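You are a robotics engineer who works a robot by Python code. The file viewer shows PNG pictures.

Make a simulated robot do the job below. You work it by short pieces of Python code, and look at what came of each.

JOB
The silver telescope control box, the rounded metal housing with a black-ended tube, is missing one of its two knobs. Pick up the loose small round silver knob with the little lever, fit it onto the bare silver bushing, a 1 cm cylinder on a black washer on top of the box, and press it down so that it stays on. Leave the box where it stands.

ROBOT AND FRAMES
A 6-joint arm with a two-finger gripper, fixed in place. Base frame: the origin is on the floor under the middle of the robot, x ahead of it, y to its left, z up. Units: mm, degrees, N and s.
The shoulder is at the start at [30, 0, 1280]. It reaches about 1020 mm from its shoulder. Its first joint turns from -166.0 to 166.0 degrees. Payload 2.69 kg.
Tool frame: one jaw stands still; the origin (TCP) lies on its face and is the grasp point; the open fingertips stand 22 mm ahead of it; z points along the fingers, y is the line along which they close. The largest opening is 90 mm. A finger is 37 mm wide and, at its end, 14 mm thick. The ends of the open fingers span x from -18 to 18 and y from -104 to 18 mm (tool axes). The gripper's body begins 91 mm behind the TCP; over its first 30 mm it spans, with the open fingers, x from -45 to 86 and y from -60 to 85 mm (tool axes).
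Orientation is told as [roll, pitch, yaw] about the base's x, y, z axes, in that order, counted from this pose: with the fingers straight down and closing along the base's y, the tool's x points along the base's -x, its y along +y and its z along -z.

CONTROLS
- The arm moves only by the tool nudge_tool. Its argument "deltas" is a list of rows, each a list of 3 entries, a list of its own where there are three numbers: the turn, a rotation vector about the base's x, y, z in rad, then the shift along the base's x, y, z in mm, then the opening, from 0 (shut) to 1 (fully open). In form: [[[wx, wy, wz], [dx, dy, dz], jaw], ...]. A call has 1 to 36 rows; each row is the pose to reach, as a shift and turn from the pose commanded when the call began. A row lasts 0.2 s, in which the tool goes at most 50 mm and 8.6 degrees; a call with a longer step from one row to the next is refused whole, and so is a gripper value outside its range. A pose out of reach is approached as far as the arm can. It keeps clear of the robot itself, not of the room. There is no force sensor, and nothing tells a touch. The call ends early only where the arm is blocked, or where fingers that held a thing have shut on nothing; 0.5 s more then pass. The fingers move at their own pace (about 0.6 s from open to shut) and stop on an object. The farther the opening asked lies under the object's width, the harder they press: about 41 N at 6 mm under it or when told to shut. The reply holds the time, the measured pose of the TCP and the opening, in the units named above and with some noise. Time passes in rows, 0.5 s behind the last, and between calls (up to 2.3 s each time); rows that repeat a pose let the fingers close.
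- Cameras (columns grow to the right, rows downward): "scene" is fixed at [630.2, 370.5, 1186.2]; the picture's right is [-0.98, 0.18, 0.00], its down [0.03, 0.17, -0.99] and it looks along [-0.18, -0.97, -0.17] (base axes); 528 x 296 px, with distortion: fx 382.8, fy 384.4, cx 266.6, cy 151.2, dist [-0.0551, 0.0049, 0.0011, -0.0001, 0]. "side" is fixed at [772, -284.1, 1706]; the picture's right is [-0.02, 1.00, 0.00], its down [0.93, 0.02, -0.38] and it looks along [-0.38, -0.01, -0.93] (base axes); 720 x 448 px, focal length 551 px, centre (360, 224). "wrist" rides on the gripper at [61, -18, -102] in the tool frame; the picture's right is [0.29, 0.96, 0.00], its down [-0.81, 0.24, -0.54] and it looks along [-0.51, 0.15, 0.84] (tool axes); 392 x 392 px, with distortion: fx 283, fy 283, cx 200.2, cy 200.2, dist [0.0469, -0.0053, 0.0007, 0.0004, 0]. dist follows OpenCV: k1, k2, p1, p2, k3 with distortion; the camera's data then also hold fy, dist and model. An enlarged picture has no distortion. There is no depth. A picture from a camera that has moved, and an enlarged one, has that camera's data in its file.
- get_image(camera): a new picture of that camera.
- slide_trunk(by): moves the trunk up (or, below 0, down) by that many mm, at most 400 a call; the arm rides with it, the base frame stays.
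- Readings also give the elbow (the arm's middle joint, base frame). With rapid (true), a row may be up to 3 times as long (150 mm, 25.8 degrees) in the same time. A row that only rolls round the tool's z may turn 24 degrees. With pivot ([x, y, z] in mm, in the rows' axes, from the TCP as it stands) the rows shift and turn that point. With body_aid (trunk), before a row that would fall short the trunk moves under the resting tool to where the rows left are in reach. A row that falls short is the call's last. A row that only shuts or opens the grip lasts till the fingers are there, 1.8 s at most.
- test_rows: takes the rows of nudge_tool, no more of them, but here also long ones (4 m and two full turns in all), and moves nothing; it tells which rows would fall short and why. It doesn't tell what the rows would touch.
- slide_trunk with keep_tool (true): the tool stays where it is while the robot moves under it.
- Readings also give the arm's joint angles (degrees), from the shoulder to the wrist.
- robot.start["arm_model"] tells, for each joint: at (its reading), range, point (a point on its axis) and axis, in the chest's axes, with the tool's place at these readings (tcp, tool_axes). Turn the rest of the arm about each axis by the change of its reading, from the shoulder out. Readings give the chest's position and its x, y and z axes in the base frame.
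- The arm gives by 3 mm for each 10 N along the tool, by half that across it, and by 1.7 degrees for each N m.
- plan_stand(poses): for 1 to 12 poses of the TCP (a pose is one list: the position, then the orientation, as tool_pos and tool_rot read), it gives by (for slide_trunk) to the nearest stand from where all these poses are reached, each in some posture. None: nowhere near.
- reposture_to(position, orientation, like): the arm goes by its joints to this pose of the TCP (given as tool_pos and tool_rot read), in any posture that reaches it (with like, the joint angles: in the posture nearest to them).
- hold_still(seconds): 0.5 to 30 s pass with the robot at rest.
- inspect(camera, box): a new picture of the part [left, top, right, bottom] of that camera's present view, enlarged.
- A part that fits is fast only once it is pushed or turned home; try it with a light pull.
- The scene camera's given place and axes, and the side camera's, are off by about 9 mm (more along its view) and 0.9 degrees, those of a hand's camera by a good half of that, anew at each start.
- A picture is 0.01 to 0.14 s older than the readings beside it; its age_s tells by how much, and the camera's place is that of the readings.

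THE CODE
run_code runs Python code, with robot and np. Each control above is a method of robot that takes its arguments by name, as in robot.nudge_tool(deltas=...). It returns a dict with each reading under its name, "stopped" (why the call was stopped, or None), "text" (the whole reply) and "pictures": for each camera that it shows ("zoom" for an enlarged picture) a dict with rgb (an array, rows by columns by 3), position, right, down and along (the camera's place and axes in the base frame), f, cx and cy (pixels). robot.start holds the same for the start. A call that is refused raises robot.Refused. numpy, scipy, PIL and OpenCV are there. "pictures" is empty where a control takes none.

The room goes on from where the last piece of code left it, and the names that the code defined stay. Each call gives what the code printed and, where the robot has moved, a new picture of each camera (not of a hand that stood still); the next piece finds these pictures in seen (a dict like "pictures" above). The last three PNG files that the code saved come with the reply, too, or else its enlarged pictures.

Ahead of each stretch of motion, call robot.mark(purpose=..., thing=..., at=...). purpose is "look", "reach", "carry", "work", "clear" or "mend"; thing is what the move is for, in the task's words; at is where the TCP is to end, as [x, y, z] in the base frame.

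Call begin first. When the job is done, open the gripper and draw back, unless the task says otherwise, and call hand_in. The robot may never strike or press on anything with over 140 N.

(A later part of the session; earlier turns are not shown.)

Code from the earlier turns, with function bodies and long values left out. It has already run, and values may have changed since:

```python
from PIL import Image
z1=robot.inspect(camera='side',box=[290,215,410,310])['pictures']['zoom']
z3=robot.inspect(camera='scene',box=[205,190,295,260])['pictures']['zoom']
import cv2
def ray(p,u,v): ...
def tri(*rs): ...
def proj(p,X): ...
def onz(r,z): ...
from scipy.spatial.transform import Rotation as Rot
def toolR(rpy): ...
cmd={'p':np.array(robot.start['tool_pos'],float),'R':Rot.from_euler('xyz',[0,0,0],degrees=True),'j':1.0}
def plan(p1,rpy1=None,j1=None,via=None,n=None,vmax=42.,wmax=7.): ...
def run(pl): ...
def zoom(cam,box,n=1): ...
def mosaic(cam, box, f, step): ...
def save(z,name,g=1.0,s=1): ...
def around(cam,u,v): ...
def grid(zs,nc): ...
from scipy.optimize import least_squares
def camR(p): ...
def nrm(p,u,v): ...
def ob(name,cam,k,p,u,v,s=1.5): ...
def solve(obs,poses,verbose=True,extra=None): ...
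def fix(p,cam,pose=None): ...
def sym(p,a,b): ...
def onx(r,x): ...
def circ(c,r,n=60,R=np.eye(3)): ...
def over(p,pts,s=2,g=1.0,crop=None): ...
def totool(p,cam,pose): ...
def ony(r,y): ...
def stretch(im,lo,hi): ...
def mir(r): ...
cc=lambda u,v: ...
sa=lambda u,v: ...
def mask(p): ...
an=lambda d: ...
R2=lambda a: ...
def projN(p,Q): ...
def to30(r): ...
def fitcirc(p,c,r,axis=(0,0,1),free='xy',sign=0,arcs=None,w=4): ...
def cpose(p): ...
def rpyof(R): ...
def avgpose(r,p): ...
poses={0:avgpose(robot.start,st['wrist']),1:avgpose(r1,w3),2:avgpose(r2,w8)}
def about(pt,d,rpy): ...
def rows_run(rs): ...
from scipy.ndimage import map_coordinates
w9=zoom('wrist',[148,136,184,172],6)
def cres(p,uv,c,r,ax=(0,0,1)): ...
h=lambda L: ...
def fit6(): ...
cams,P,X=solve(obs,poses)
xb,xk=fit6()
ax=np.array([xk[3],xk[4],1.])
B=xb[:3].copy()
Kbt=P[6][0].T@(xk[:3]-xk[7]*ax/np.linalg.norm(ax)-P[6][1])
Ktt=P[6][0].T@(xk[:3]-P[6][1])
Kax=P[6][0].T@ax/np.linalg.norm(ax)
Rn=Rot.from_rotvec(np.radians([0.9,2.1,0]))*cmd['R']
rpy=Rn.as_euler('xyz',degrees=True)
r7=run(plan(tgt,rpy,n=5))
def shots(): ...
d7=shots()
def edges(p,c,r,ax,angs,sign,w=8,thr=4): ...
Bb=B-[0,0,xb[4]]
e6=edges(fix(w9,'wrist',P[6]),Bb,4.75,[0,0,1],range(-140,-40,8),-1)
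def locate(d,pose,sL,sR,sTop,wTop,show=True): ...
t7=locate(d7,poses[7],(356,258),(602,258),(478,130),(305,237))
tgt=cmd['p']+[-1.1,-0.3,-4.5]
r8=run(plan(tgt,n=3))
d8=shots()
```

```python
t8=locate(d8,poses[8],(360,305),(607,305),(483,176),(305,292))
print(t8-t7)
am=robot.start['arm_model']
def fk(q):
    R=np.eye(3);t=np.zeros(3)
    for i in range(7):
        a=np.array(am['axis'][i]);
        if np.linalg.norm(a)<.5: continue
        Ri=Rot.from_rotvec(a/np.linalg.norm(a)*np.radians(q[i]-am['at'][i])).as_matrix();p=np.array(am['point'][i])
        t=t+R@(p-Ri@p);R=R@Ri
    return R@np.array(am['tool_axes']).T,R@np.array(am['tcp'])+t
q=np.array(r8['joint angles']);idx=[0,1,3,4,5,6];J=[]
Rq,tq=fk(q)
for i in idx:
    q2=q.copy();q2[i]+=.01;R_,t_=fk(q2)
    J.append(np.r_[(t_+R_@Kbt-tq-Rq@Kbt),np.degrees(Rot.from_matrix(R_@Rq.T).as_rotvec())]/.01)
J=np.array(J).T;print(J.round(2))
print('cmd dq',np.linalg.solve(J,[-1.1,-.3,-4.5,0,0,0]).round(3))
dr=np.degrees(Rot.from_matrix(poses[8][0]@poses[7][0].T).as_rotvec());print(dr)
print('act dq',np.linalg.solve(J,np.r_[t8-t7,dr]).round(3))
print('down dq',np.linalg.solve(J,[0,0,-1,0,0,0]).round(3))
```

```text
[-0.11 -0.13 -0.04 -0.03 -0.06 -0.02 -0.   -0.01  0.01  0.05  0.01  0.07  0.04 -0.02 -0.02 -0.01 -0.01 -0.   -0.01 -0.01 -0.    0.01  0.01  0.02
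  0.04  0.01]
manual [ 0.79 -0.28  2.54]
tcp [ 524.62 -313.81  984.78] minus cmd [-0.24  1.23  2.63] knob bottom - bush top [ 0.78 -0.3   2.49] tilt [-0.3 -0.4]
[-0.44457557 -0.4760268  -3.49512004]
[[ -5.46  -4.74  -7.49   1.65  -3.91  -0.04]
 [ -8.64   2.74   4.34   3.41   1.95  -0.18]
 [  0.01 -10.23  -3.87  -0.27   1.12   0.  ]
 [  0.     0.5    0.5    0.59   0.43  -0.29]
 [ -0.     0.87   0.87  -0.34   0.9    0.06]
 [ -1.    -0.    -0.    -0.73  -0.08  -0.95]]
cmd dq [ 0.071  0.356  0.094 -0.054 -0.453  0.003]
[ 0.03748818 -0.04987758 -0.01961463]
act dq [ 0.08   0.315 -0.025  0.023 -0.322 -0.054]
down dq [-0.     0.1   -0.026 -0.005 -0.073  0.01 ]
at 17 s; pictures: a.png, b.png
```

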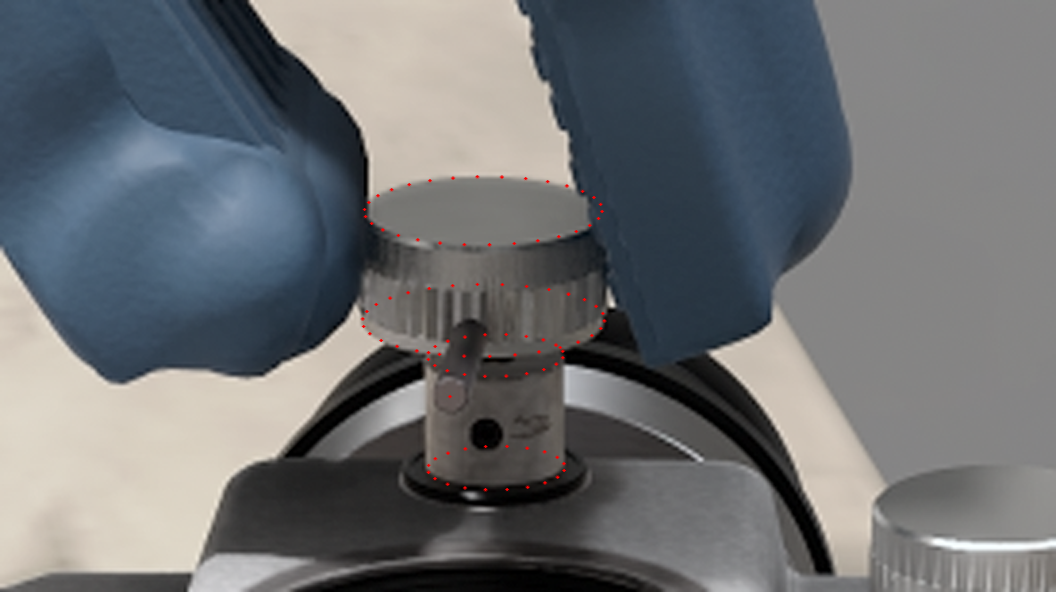

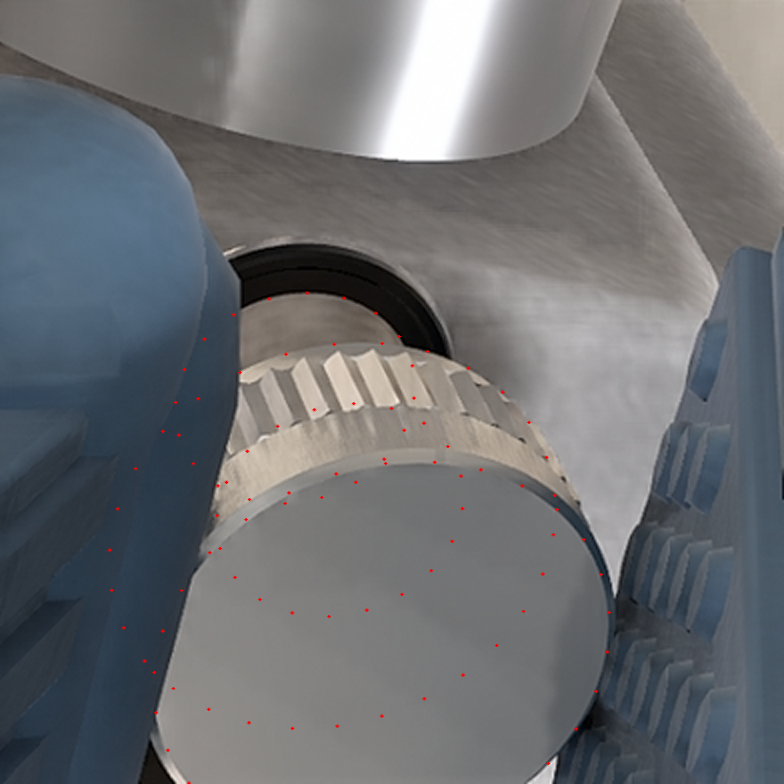

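```python
def jmove(dq):
    d=J@np.array(dq,float)
    rpy=(Rot.from_rotvec(np.radians(d[3:]))*cmd['R']).as_euler('xyz',degrees=True)
    print('planned',d.round(2));return about(Kbt,d[:3],rpy),rpy
tgt,rpy=jmove([0.012,0.16,0,0,0,0])
robot.mark(purpose='carry',thing='loose small round silver knob',at=[float(a) for a in tgt])
r9=run(plan(tgt,rpy,n=2))
d9=shots();poses[9]=avgpose(r9,d9['W']);print(poses[9][1])
def track(a,b,box):
    A=np.asarray(a['rgb'],np.float32).mean(2);Bm=np.asarray(b['rgb'],np.float32).mean(2)
    A=cv2.resize(A,None,fx=4,fy=4,interpolation=cv2.INTER_CUBIC);Bm=cv2.resize(Bm,None,fx=4,fy=4,interpolation=cv2.INTER_CUBIC)
    x0,y0,x1,y1=[2*v for v in box];m=cv2.matchTemplate(Bm,A[y0:y1,x0:x1],cv2.TM_CCOEFF_NORMED);_,s,_,l=cv2.minMaxLoc(m)
    return (np.array(l)-[x0,y0])/2,s
ds,s_=track(d8['S2'],d9['S2'],(340,160,600,300));dw,s2_=track(d8['W'],d9['W'],(250,230,420,330));print(ds,s_,dw,s2_)
t9=locate(d9,poses[9],ds+(360,305),ds+(607,305),ds+(483,176),dw+(305,292))
```

```text
planned [-0.82  0.33 -1.64  0.08  0.14 -0.01]
t: 17.4
tool_pos: [523.7, -314.2, 982.8]
tool_rot: [17.6, -0.8, 81.3]
opening: 14.9
joint angles: [30.1, 58.1, 0.0, 79.2, -6.6, 59.4, -107.3]
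elbow: [345.9, -181.2, 1462.9]
joints allow a turn about the tool's z of: [280.0, -60.0]
trunk travel left (down, up): [-349.0, 191.0]
chest position: [5.2, -2.4, 1280.0]
chest axes: [[1.0, 0.0, -0.0035], [0.0, 1.0, 0.0018], [0.0035, -0.0018, 1.0]]
stopped None cmd [ 524.09 -314.73  980.52]
[ 523.8235199  -313.31860626  983.28263052]
[11.5 22. ] 0.9924372434616089 [-9.5 20. ] 0.9576339721679688
[-0.12 -0.09 -0.05 -0.02 -0.02  0.01 -0.03 -0.02  0.01  0.02  0.07  0.02  0.07  0.   -0.01 -0.01 -0.01 -0.   -0.01 -0.    0.    0.    0.    0.03
  0.01]
manual [ 0.01 -0.22  0.92]
tcp [ 523.84 -313.77  983.15] minus cmd [-0.25  0.96  2.63] knob bottom - bush top [ 0.01 -0.27  0.87] tilt [-0.3 -0.4]
at 17 s; pictures: scene, wrist, side, a.png, b.png
```

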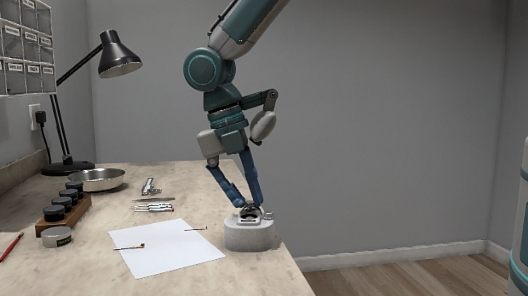

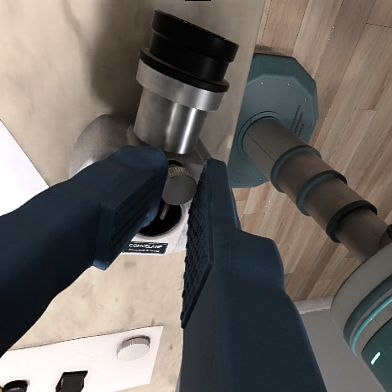

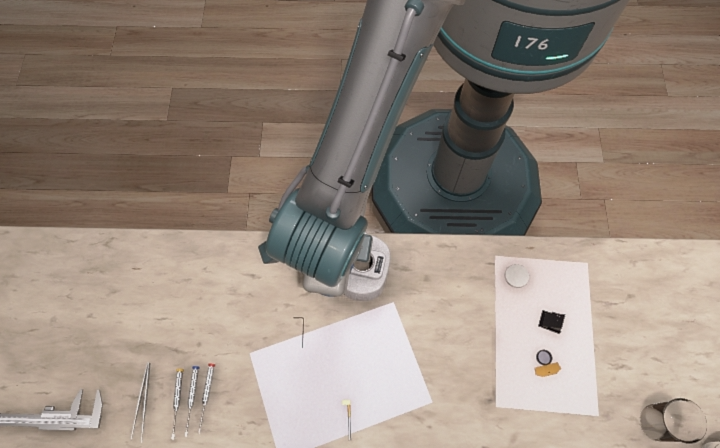

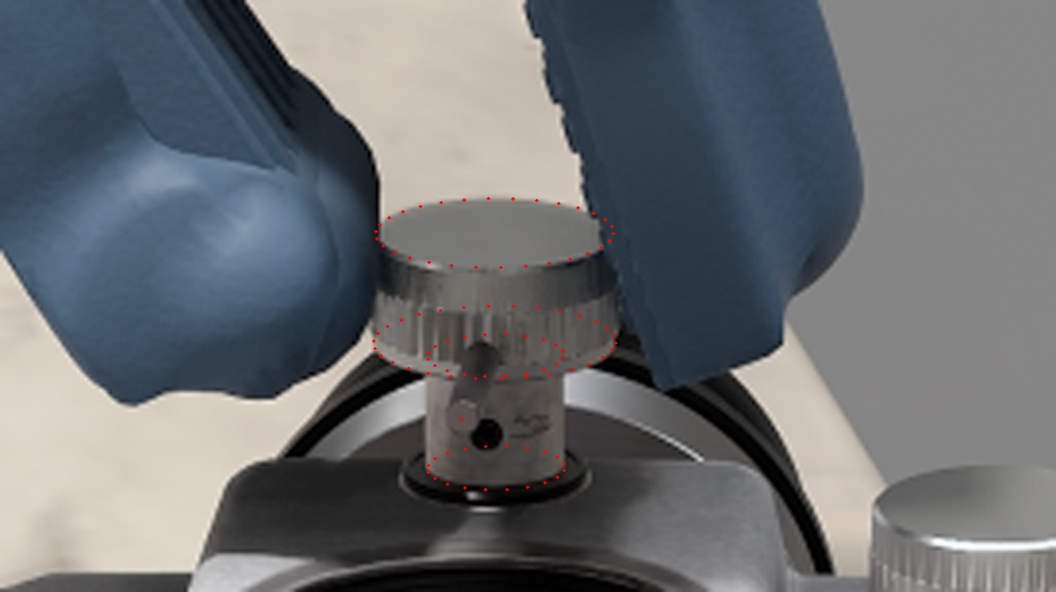

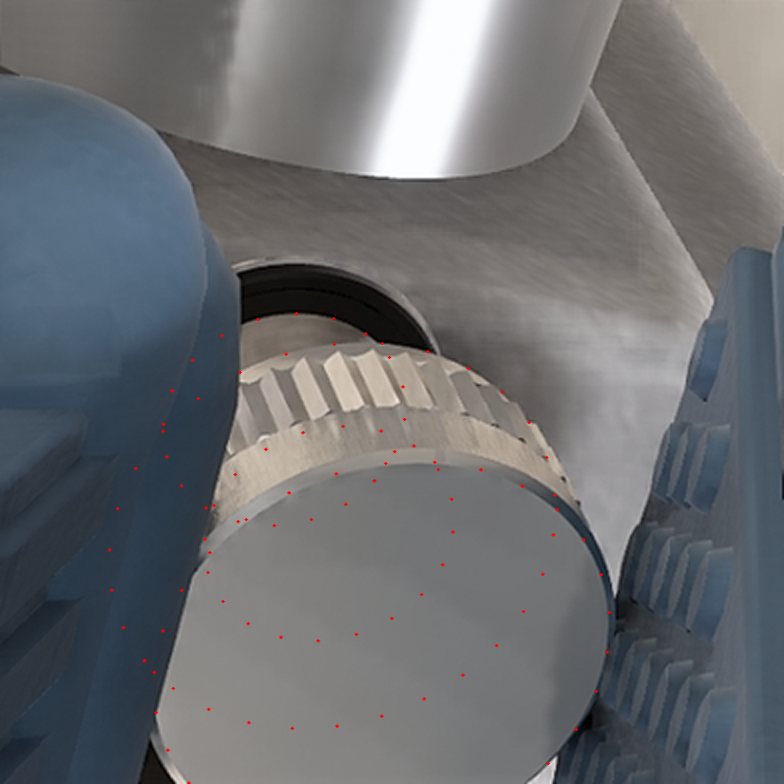

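```python
tgt,rpy=jmove([-0.018,0.39,0,0,-0.46,0])
robot.mark(purpose='work',thing='knob onto the bare silver bushing',at=[float(a) for a in tgt])
r10=run(plan(tgt,rpy,n=4))
d10=shots();poses[10]=avgpose(r10,d10['W']);print(poses[10][1])
def report(a,b):
    sc=723/b['S2']['f']/2
    for n,box in (('knob',kbox),('fixed',fbox),('moving',mbox),('box',(880,470,1040,580))):
        d,s=track(a['S2'],b['S2'],box);print(n,(d*sc*[1,1/.935]).round(2),round(s,2))
    print('knob in wrist',track(a['W'],b['W'],(270,370,560,520)))
kbox=(400,200,590,350);fbox=(660,150,880,340);mbox=(60,150,360,400)
report(d9,d10)
save(d10['S2'],'b.png',.8,2);save(d10['W'],'c.png',.7,2)
```

```text
planned [ 0.05  0.33 -4.51 -0.   -0.08  0.05]
t: 18.5
tool_pos: [523.4, -313.0, 976.2]
tool_rot: [17.6, -0.8, 81.3]
opening: 14.9
joint angles: [30.1, 58.6, 0.0, 79.3, -6.6, 58.9, -107.2]
elbow: [345.7, -183.7, 1460.3]
joints allow a turn about the tool's z of: [280.0, -60.0]
trunk travel left (down, up): [-349.0, 191.0]
chest position: [5.1, -2.4, 1279.9]
chest axes: [[1.0, 0.0, -0.0035], [0.0, 1.0, 0.0018], [0.0035, -0.0018, 1.0]]
stopped None cmd [ 524.11 -314.41  976.01]
[ 523.39485281 -312.5253275   976.68967427]
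knob [1.12 6.52] 0.91
fixed [1.16 6.26] 0.95
moving [1.26 6.37] 0.8
box [0.81 0.41] 0.97
knob in wrist (array([ 0.5, -1.5]), 0.8896012902259827)
at 19 s; pictures: scene, wrist, side, b.png, c.png
```

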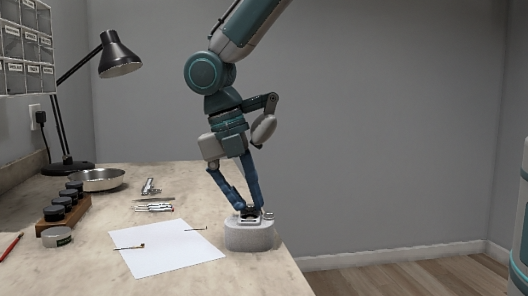

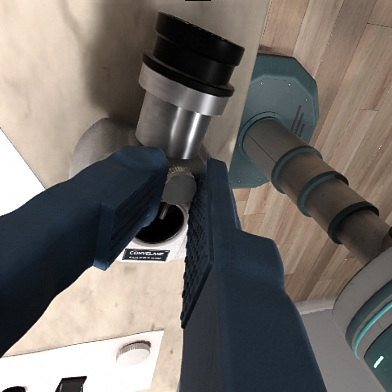

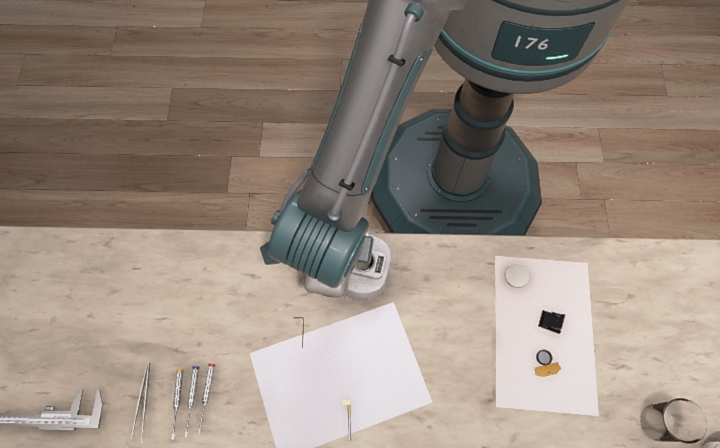

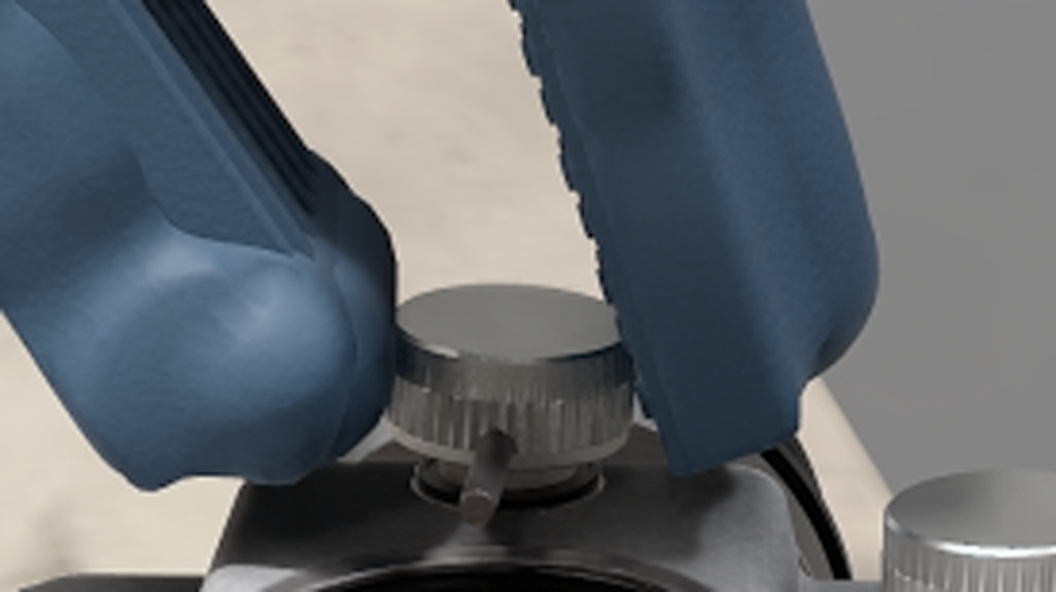

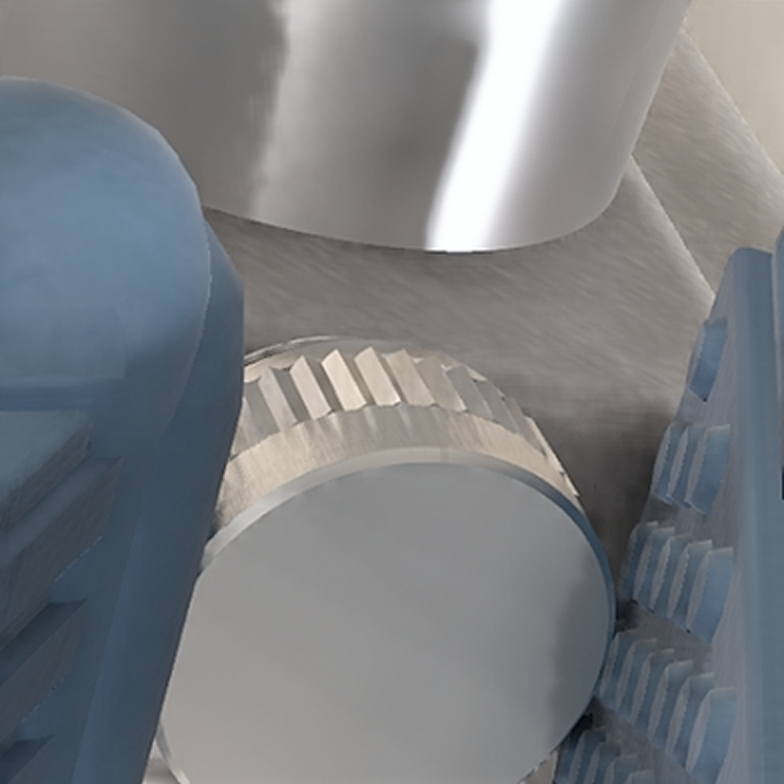

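```python
z3b=zoom('scene',[205,190,295,260],3)
for n,box in (('left base',(290,430,420,540)),('right base',(640,440,740,520)),('knob2',(630,160,750,260)),('label',(440,240,590,275))):
    d,s=track(z3,z3b,box);print(n,(d/2*720/z3['f']).round(2),round(s,2))
z5b=zoom('scene',[228,198,278,228],6)
z1b=zoom('side',[290,215,410,310],2)
save(z3b,'a.png',.8,2);save(z5b,'b.png',.7,2);save(z1b,'c.png',1,1)
print(track(z1,z1b,(940,370,1050,560))[0]/2*790/z1['f'])
```

```text
left base [0.67 0.11] 0.97
right base [0.56 0.45] 0.97
knob2 [0.78 0.45] 0.78
label [0.56 0.33] 0.94
[ 0.91252118 -0.38021716]
at 19 s; pictures: a.png, b.png, c.png
```

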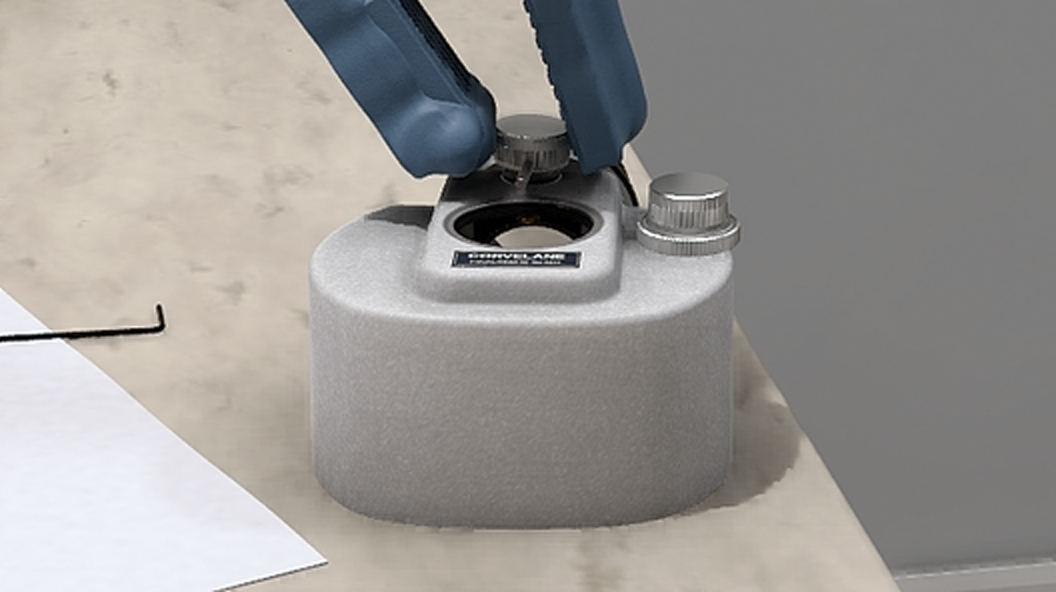

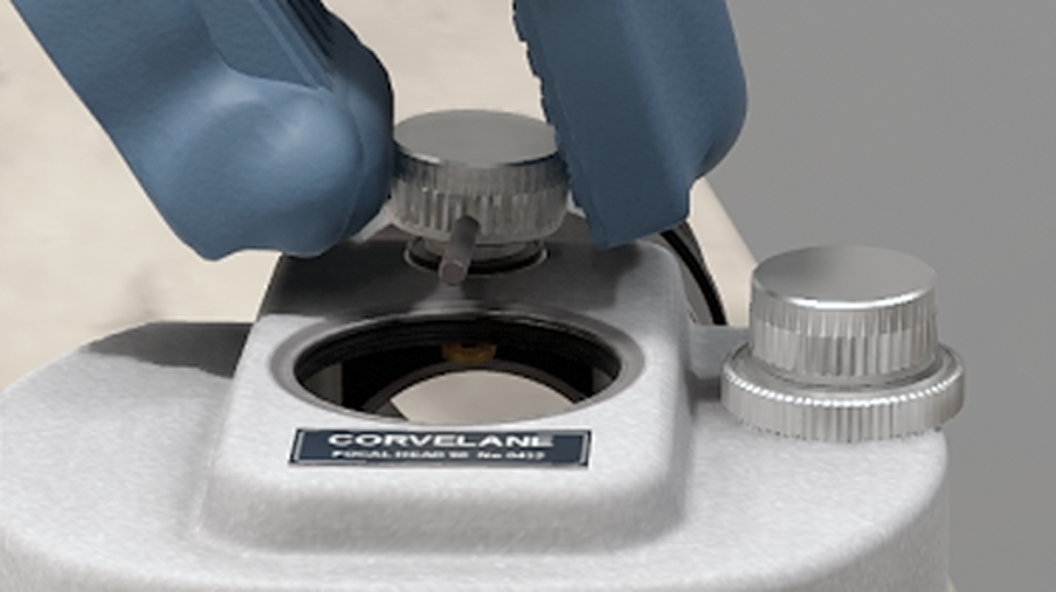

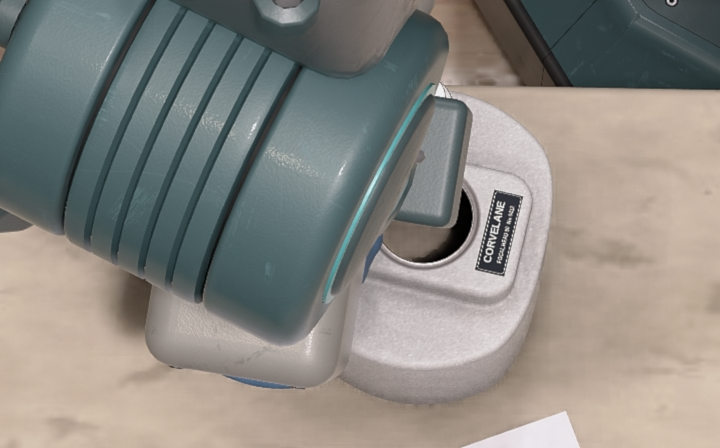

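```python
pd=np.array([-.18,.09,-1.]);p_on=cmd['p'].copy()
robot.mark(purpose='work',thing='press the knob down on the bushing',at=[float(a) for a in cmd['p']+6.5*pd])
r11=rows_run([(1*pd,10.5),(2.2*pd,7),(4*pd,7),(5.6*pd,7),(6.5*pd,7)])
def shots():
    return dict(S=zoom('scene',[205,190,295,260],2),S2=zoom('scene',[236,193,266,215],6),W=zoom('wrist',[150,140,210,200],4))
d11=shots();poses[11]=avgpose(r11,d11['W']);print(poses[11][1])
kbox=(420,280,600,440);fbox=(680,230,900,420);mbox=(80,230,380,480)
report(d10,d11)
save(d11['S'],'a.png',.8,2);save(d11['S2'],'b.png',.7,2);save(d11['W'],'c.png',.7,2)
```

```text
t: 19.9
tool_pos: [523.4, -313.5, 975.7]
tool_rot: [17.9, -0.8, 81.3]
opening: 11.8
joint angles: [30.1, 59.0, 0.0, 78.6, -6.6, 59.4, -107.3]
elbow: [348.9, -183.0, 1453.0]
joints allow a turn about the tool's z of: [280.0, -60.0]
trunk travel left (down, up): [-349.0, 191.0]
chest position: [3.4, -1.6, 1280.1]
chest axes: [[1.0, 0.0001, -0.0028], [-0.0001, 1.0, 0.0012], [0.0028, -0.0012, 1.0]]
stopped None cmd [ 522.94 -313.82  969.51]
[ 523.26754995 -313.26973487  976.18605661]
knob [-18.54   2.06] 0.74
fixed [-0.21  0.86] 0.99
moving [ 2.35 -0.67] 0.93
box [ 0.14 -0.37] 0.96
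knob in wrist (array([-266.5,   90. ]), 0.5714967250823975)
at 20 s; pictures: scene, wrist, side, a.png, b.png, c.png
```

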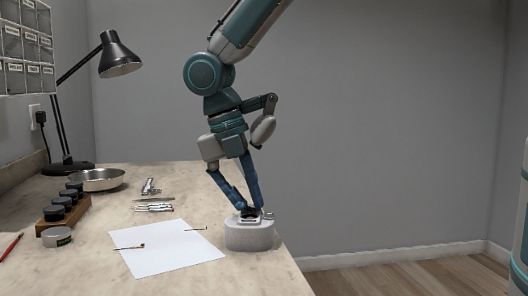

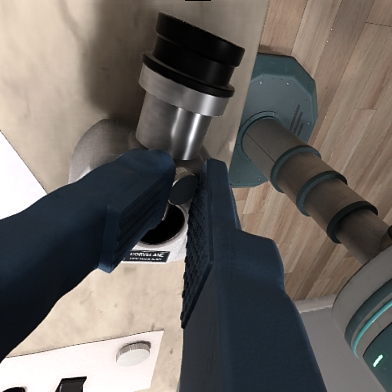

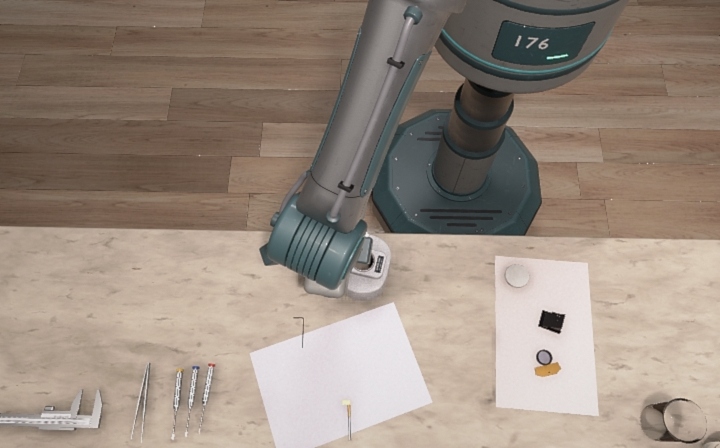

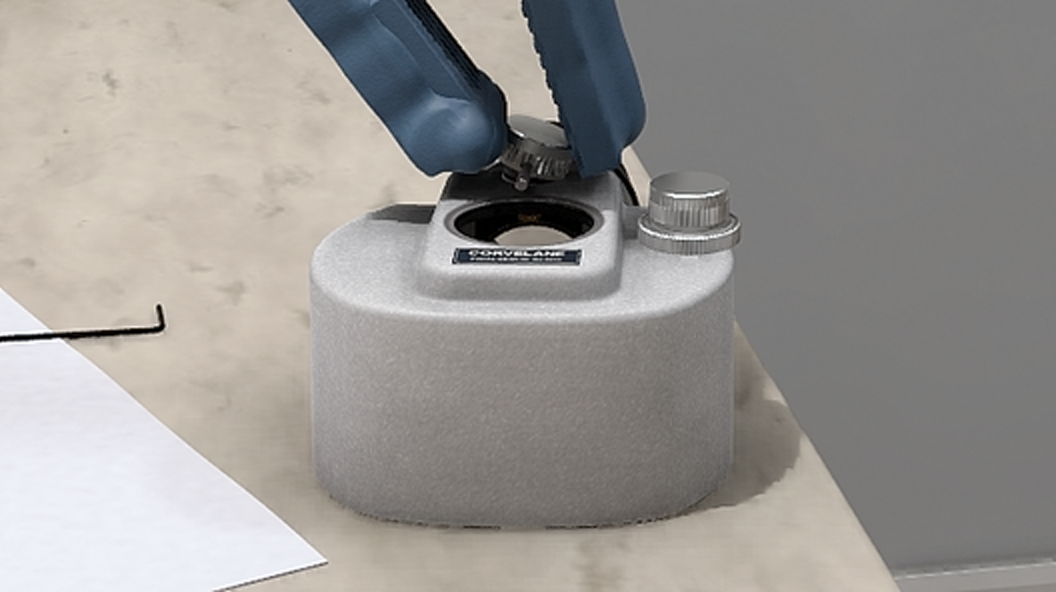

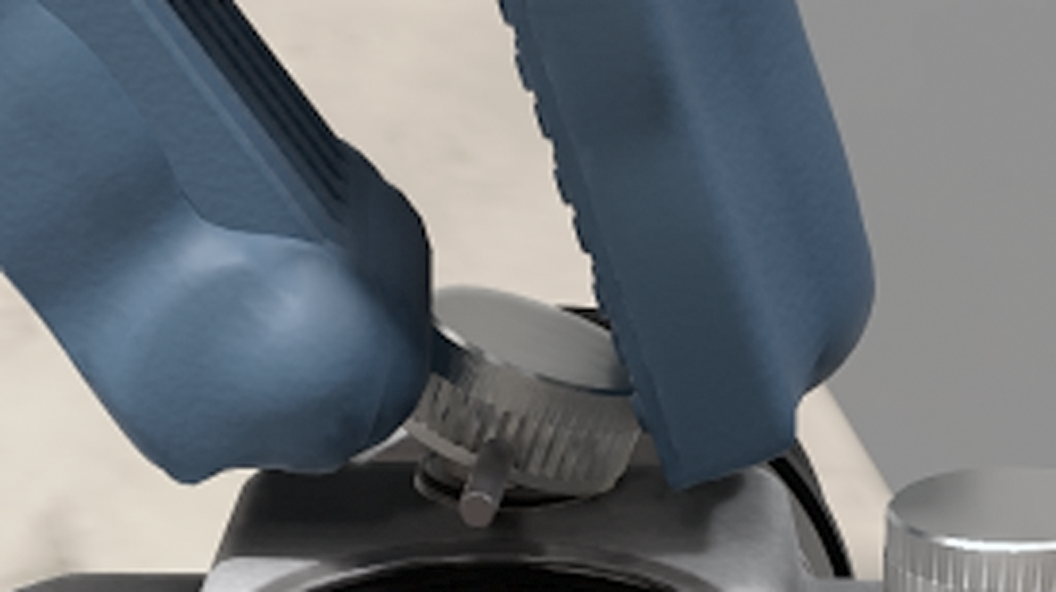

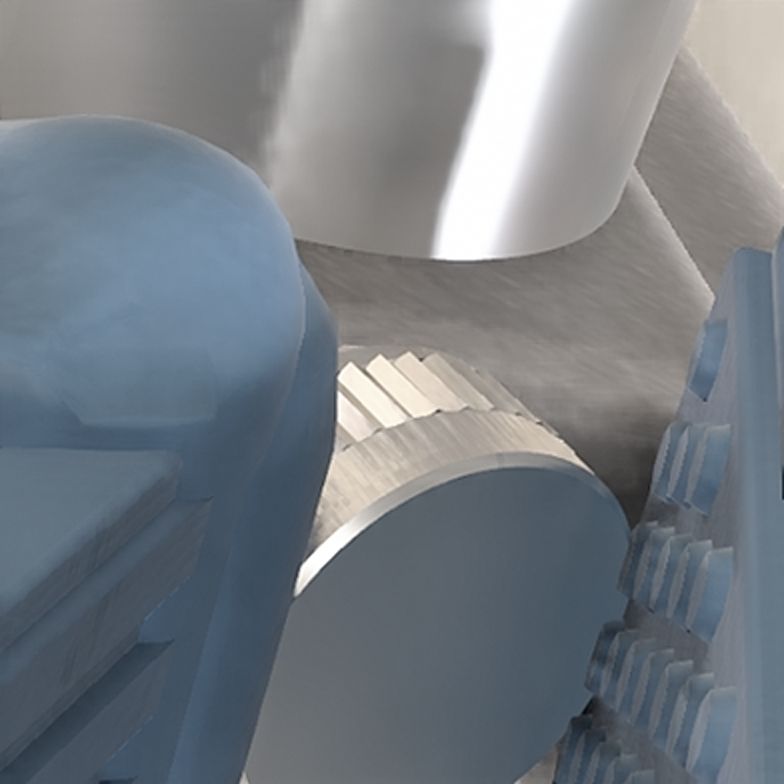

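```python
robot.mark(purpose='mend',thing='knob tilted on the bushing',at=[float(a) for a in p_on])
r12=rows_run([(-2*pd,10.5),(-5*pd,14),(-6.5*pd,14),(-6.5*pd,14)])
d12=shots();poses[12]=avgpose(r12,d12['W']);print(poses[12][1])
report(d10,d12)
save(d12['S'],'a.png',.8,2);save(d12['S2'],'b.png',.7,2);save(d12['W'],'c.png',.7,2)
```

```text
t: 21.1
tool_pos: [525.2, -313.9, 976.9]
tool_rot: [17.7, -0.9, 81.3]
opening: 13.7
joint angles: [30.2, 58.7, 0.0, 78.9, -6.5, 59.2, -107.5]
elbow: [347.9, -187.0, 1456.6]
joints allow a turn about the tool's z of: [280.0, -60.0]
trunk travel left (down, up): [-349.0, 191.0]
chest position: [4.9, -2.3, 1278.6]
chest axes: [[1.0, 0.0, -0.0034], [0.0, 1.0, 0.0018], [0.0034, -0.0018, 1.0]]
stopped None cmd [ 524.11 -314.41  976.01]
[ 524.66838702 -313.72963177  977.43300268]
knob [-1.26  2.14] 0.75
fixed [-0.67 -1.01] 0.98
moving [ 0.11 -1.31] 0.98
box [-1.58  0.07] 0.9
knob in wrist (array([-27.5, 189. ]), 0.534321129322052)
at 21 s; pictures: scene, wrist, side, a.png, b.png, c.png
```

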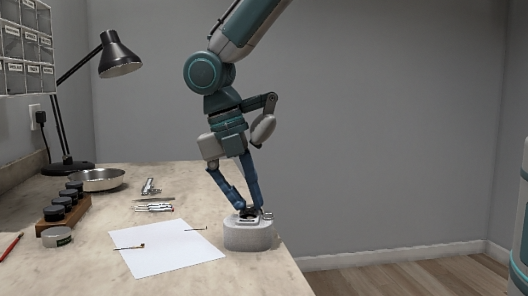

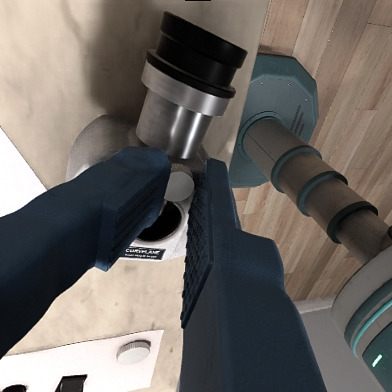

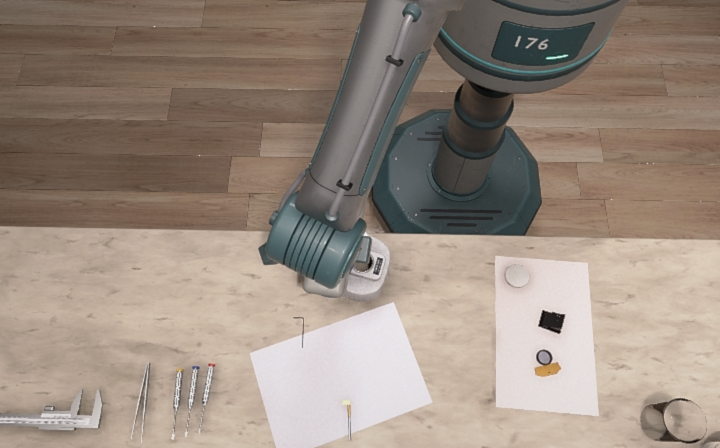

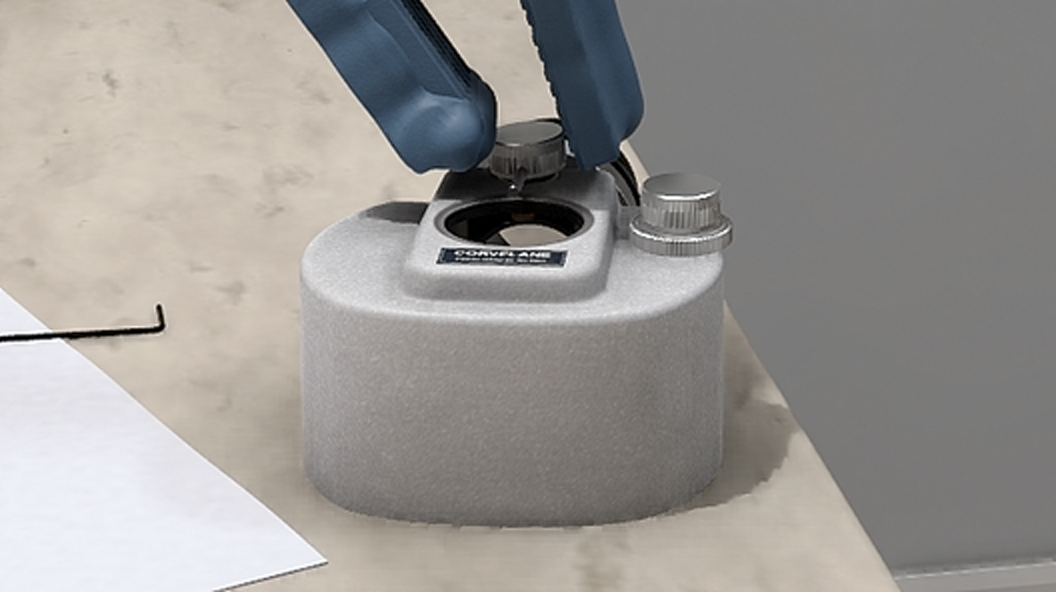

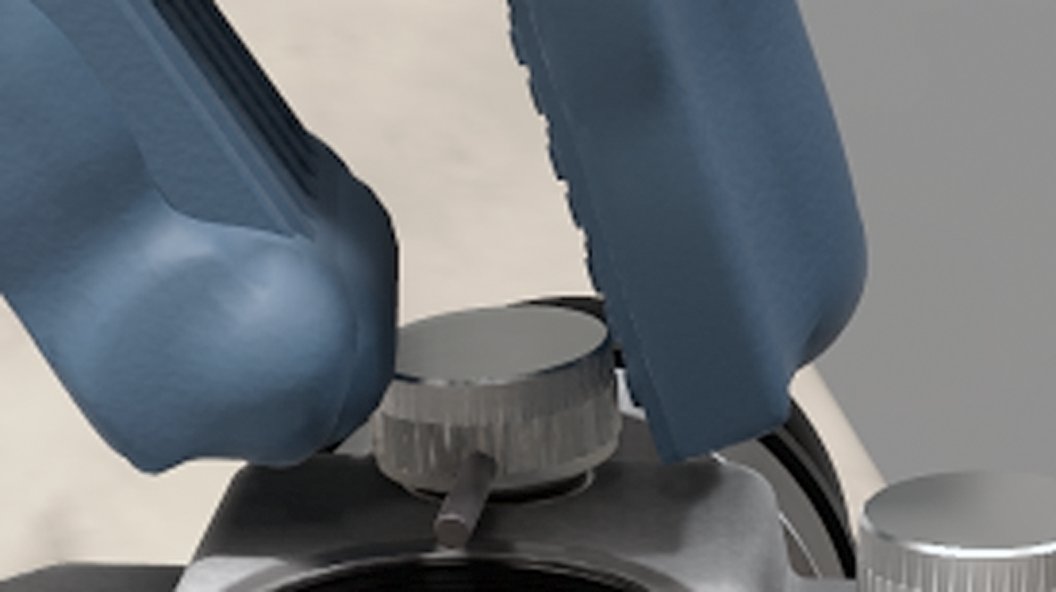

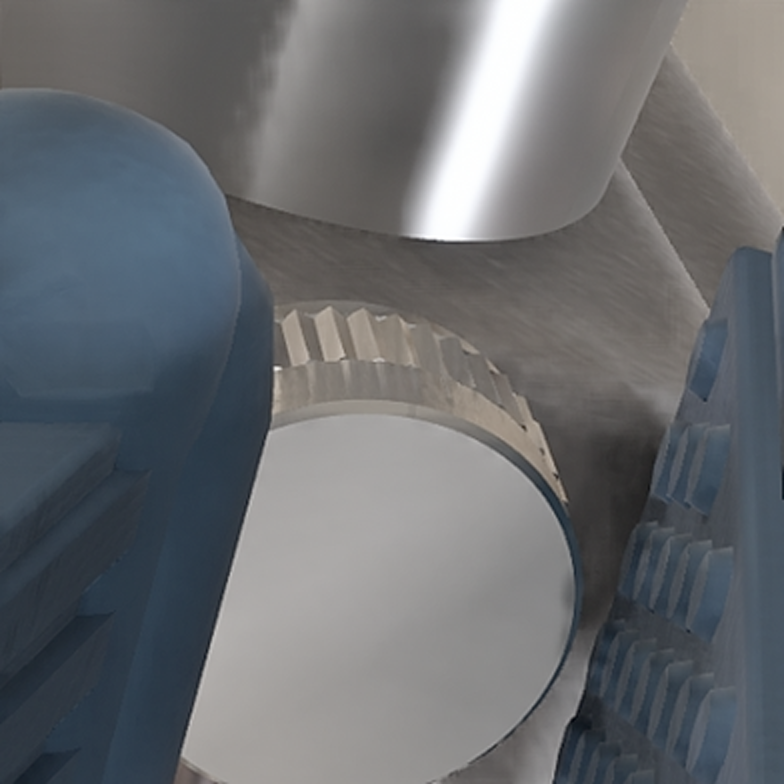

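```python
ux=np.array([np.sin(np.radians(81.5)),-np.cos(np.radians(81.5)),0])
rpy=[14,0,81.5]
tgt=about([0,0,22],11.0*ux+[0,0,8.5],rpy)
robot.mark(purpose='work',thing='press the knob down on the bushing',at=[float(a) for a in tgt])
r13=run(plan(tgt,rpy,19/90,via=[cmd['p']+[0,0,13],tgt+[0,0,4]-3*ux],n=6))
d13=shots();poses[13]=avgpose(r13,d13['W']);print(poses[13][1],poses[13][1]+poses[13][0]@[0,0,22])
save(d13['S'],'a.png',.8,2);save(d13['S2'],'b.png',.7,2);save(zoom('wrist',[140,120,240,220],2),'c.png',.7,2)
```

```text
t: 22.8
tool_pos: [533.4, -315.0, 986.4]
tool_rot: [14.4, -0.2, 81.3]
opening: 18.0
joint angles: [30.1, 56.8, 0.0, 80.6, -6.0, 56.0, -107.4]
elbow: [343.3, -178.9, 1471.1]
joints allow a turn about the tool's z of: [280.0, -60.0]
trunk travel left (down, up): [-349.0, 191.0]
chest position: [4.9, -2.3, 1278.6]
chest axes: [[1.0, 0.0, -0.0035], [0.0, 1.0, 0.0018], [0.0035, -0.0018, 1.0]]
stopped None cmd [ 533.66 -315.49  984.91]
[ 533.19234592 -315.03813621  986.21177658] [ 527.81810988 -314.15335959  964.89664681]
at 23 s; pictures: scene, wrist, side, a.png, b.png, c.png
```

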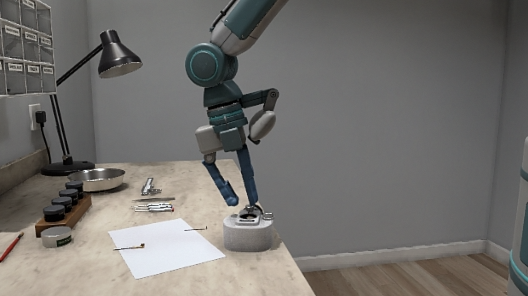

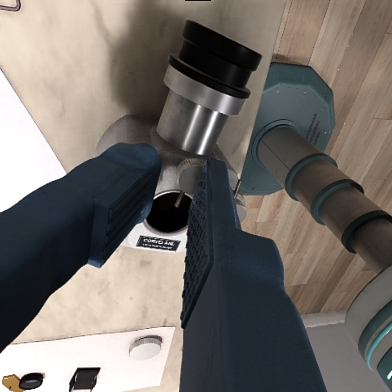

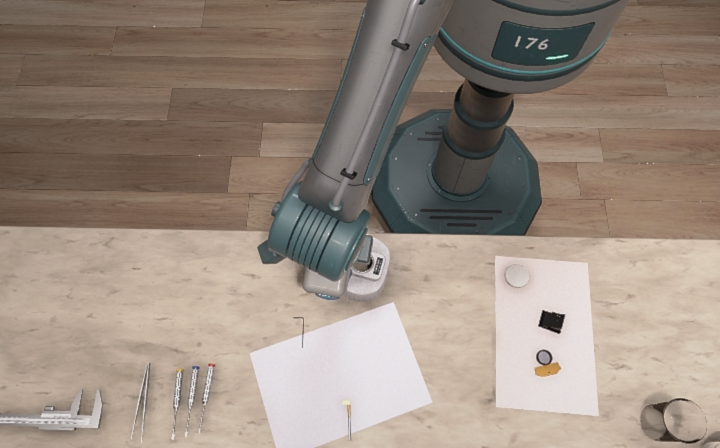

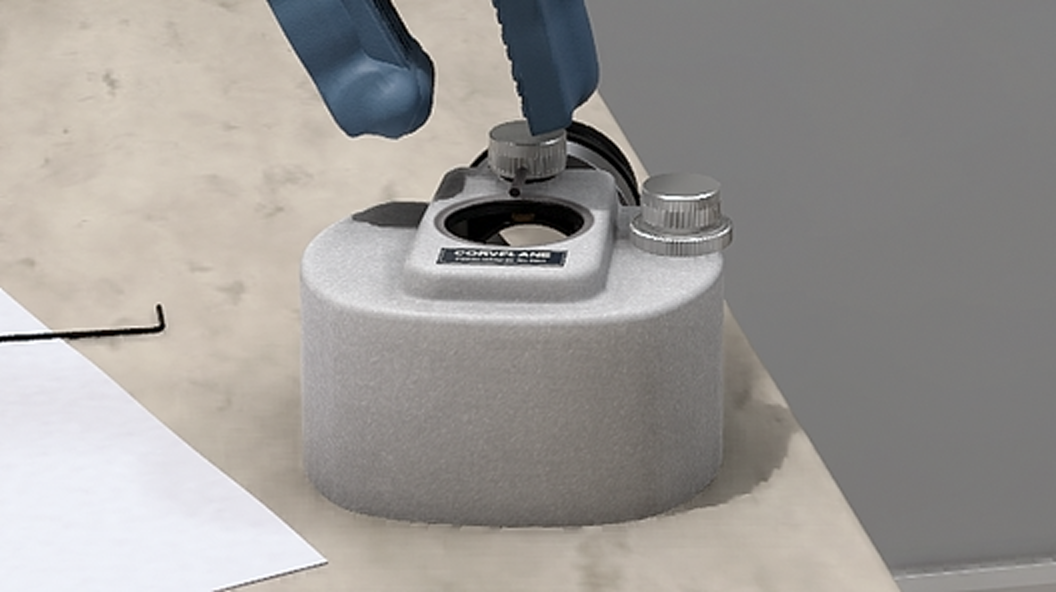

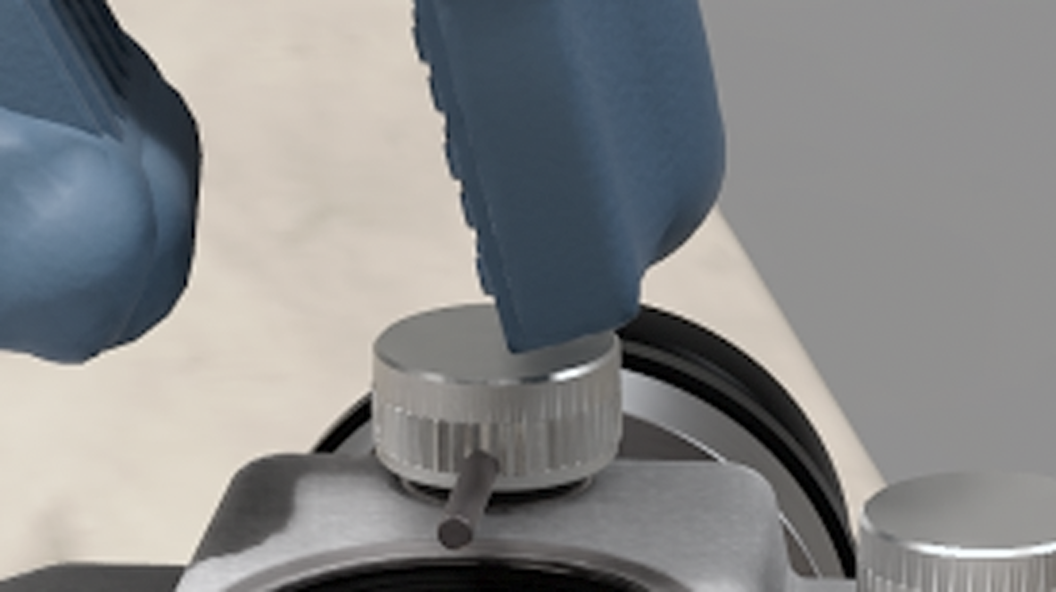

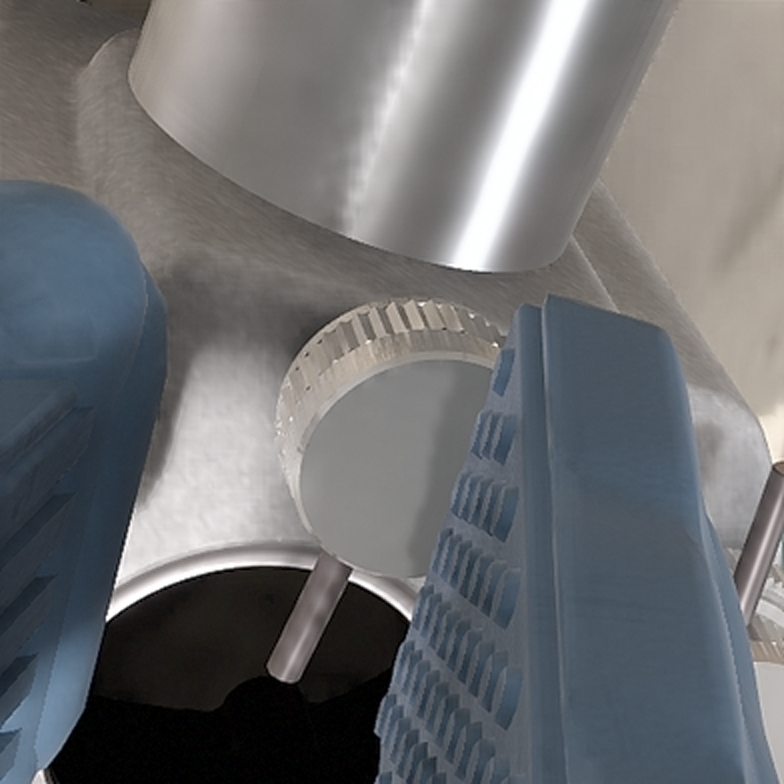

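```python
p_hov=cmd['p'].copy()
a=np.array([0.9,-0.1,-5.]);pd2=np.array([-.22,.18,-1.])
robot.mark(purpose='work',thing='press the knob down on the bushing',at=[float(v) for v in cmd['p']+a+7.5*pd2])
r14=rows_run([(a*[.6,.6,.3],19),(a*[1,1,.7],19),(a+.7*pd2,19),(a+3*pd2,19),(a+5.5*pd2,19),(a+7.5*pd2,19)])
d14=shots();poses[14]=avgpose(r14,d14['W']);print(poses[14][1],poses[14][1]+poses[14][0]@[0,0,22])
kbox=(380,400,620,560);fbox=(420,100,740,300);mbox=(10,100,220,370)
report(d13,d14)
save(d14['S'],'a.png',.8,2);save(d14['S2'],'b.png',.7,2)
```

```text
t: 24.2
tool_pos: [534.3, -314.5, 981.1]
tool_rot: [14.1, 0.1, 81.3]
opening: 18.0
joint angles: [29.9, 57.6, 0.0, 80.0, -6.2, 55.7, -107.1]
elbow: [344.3, -181.4, 1469.2]
joints allow a turn about the tool's z of: [280.0, -60.0]
trunk travel left (down, up): [-349.0, 191.0]
chest position: [3.1, -2.6, 1280.0]
chest axes: [[1.0, -0.0001, -0.0021], [0.0001, 1.0, 0.0012], [0.0021, -0.0012, 1.0]]
stopped None cmd [ 532.91 -314.24  972.41]
[ 534.40482122 -313.66915356  981.87893327] [ 529.08540237 -312.88800642  960.54601054]
knob [-0.21  0.45] 0.81
fixed [-1.89  1.39] 0.76
moving [-0.7   4.95] 0.95
box [0. 0.] 1.0
knob in wrist (array([-34.5, 142. ]), 0.8283960819244385)
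at 24 s; pictures: scene, wrist, side, a.png, b.png
```

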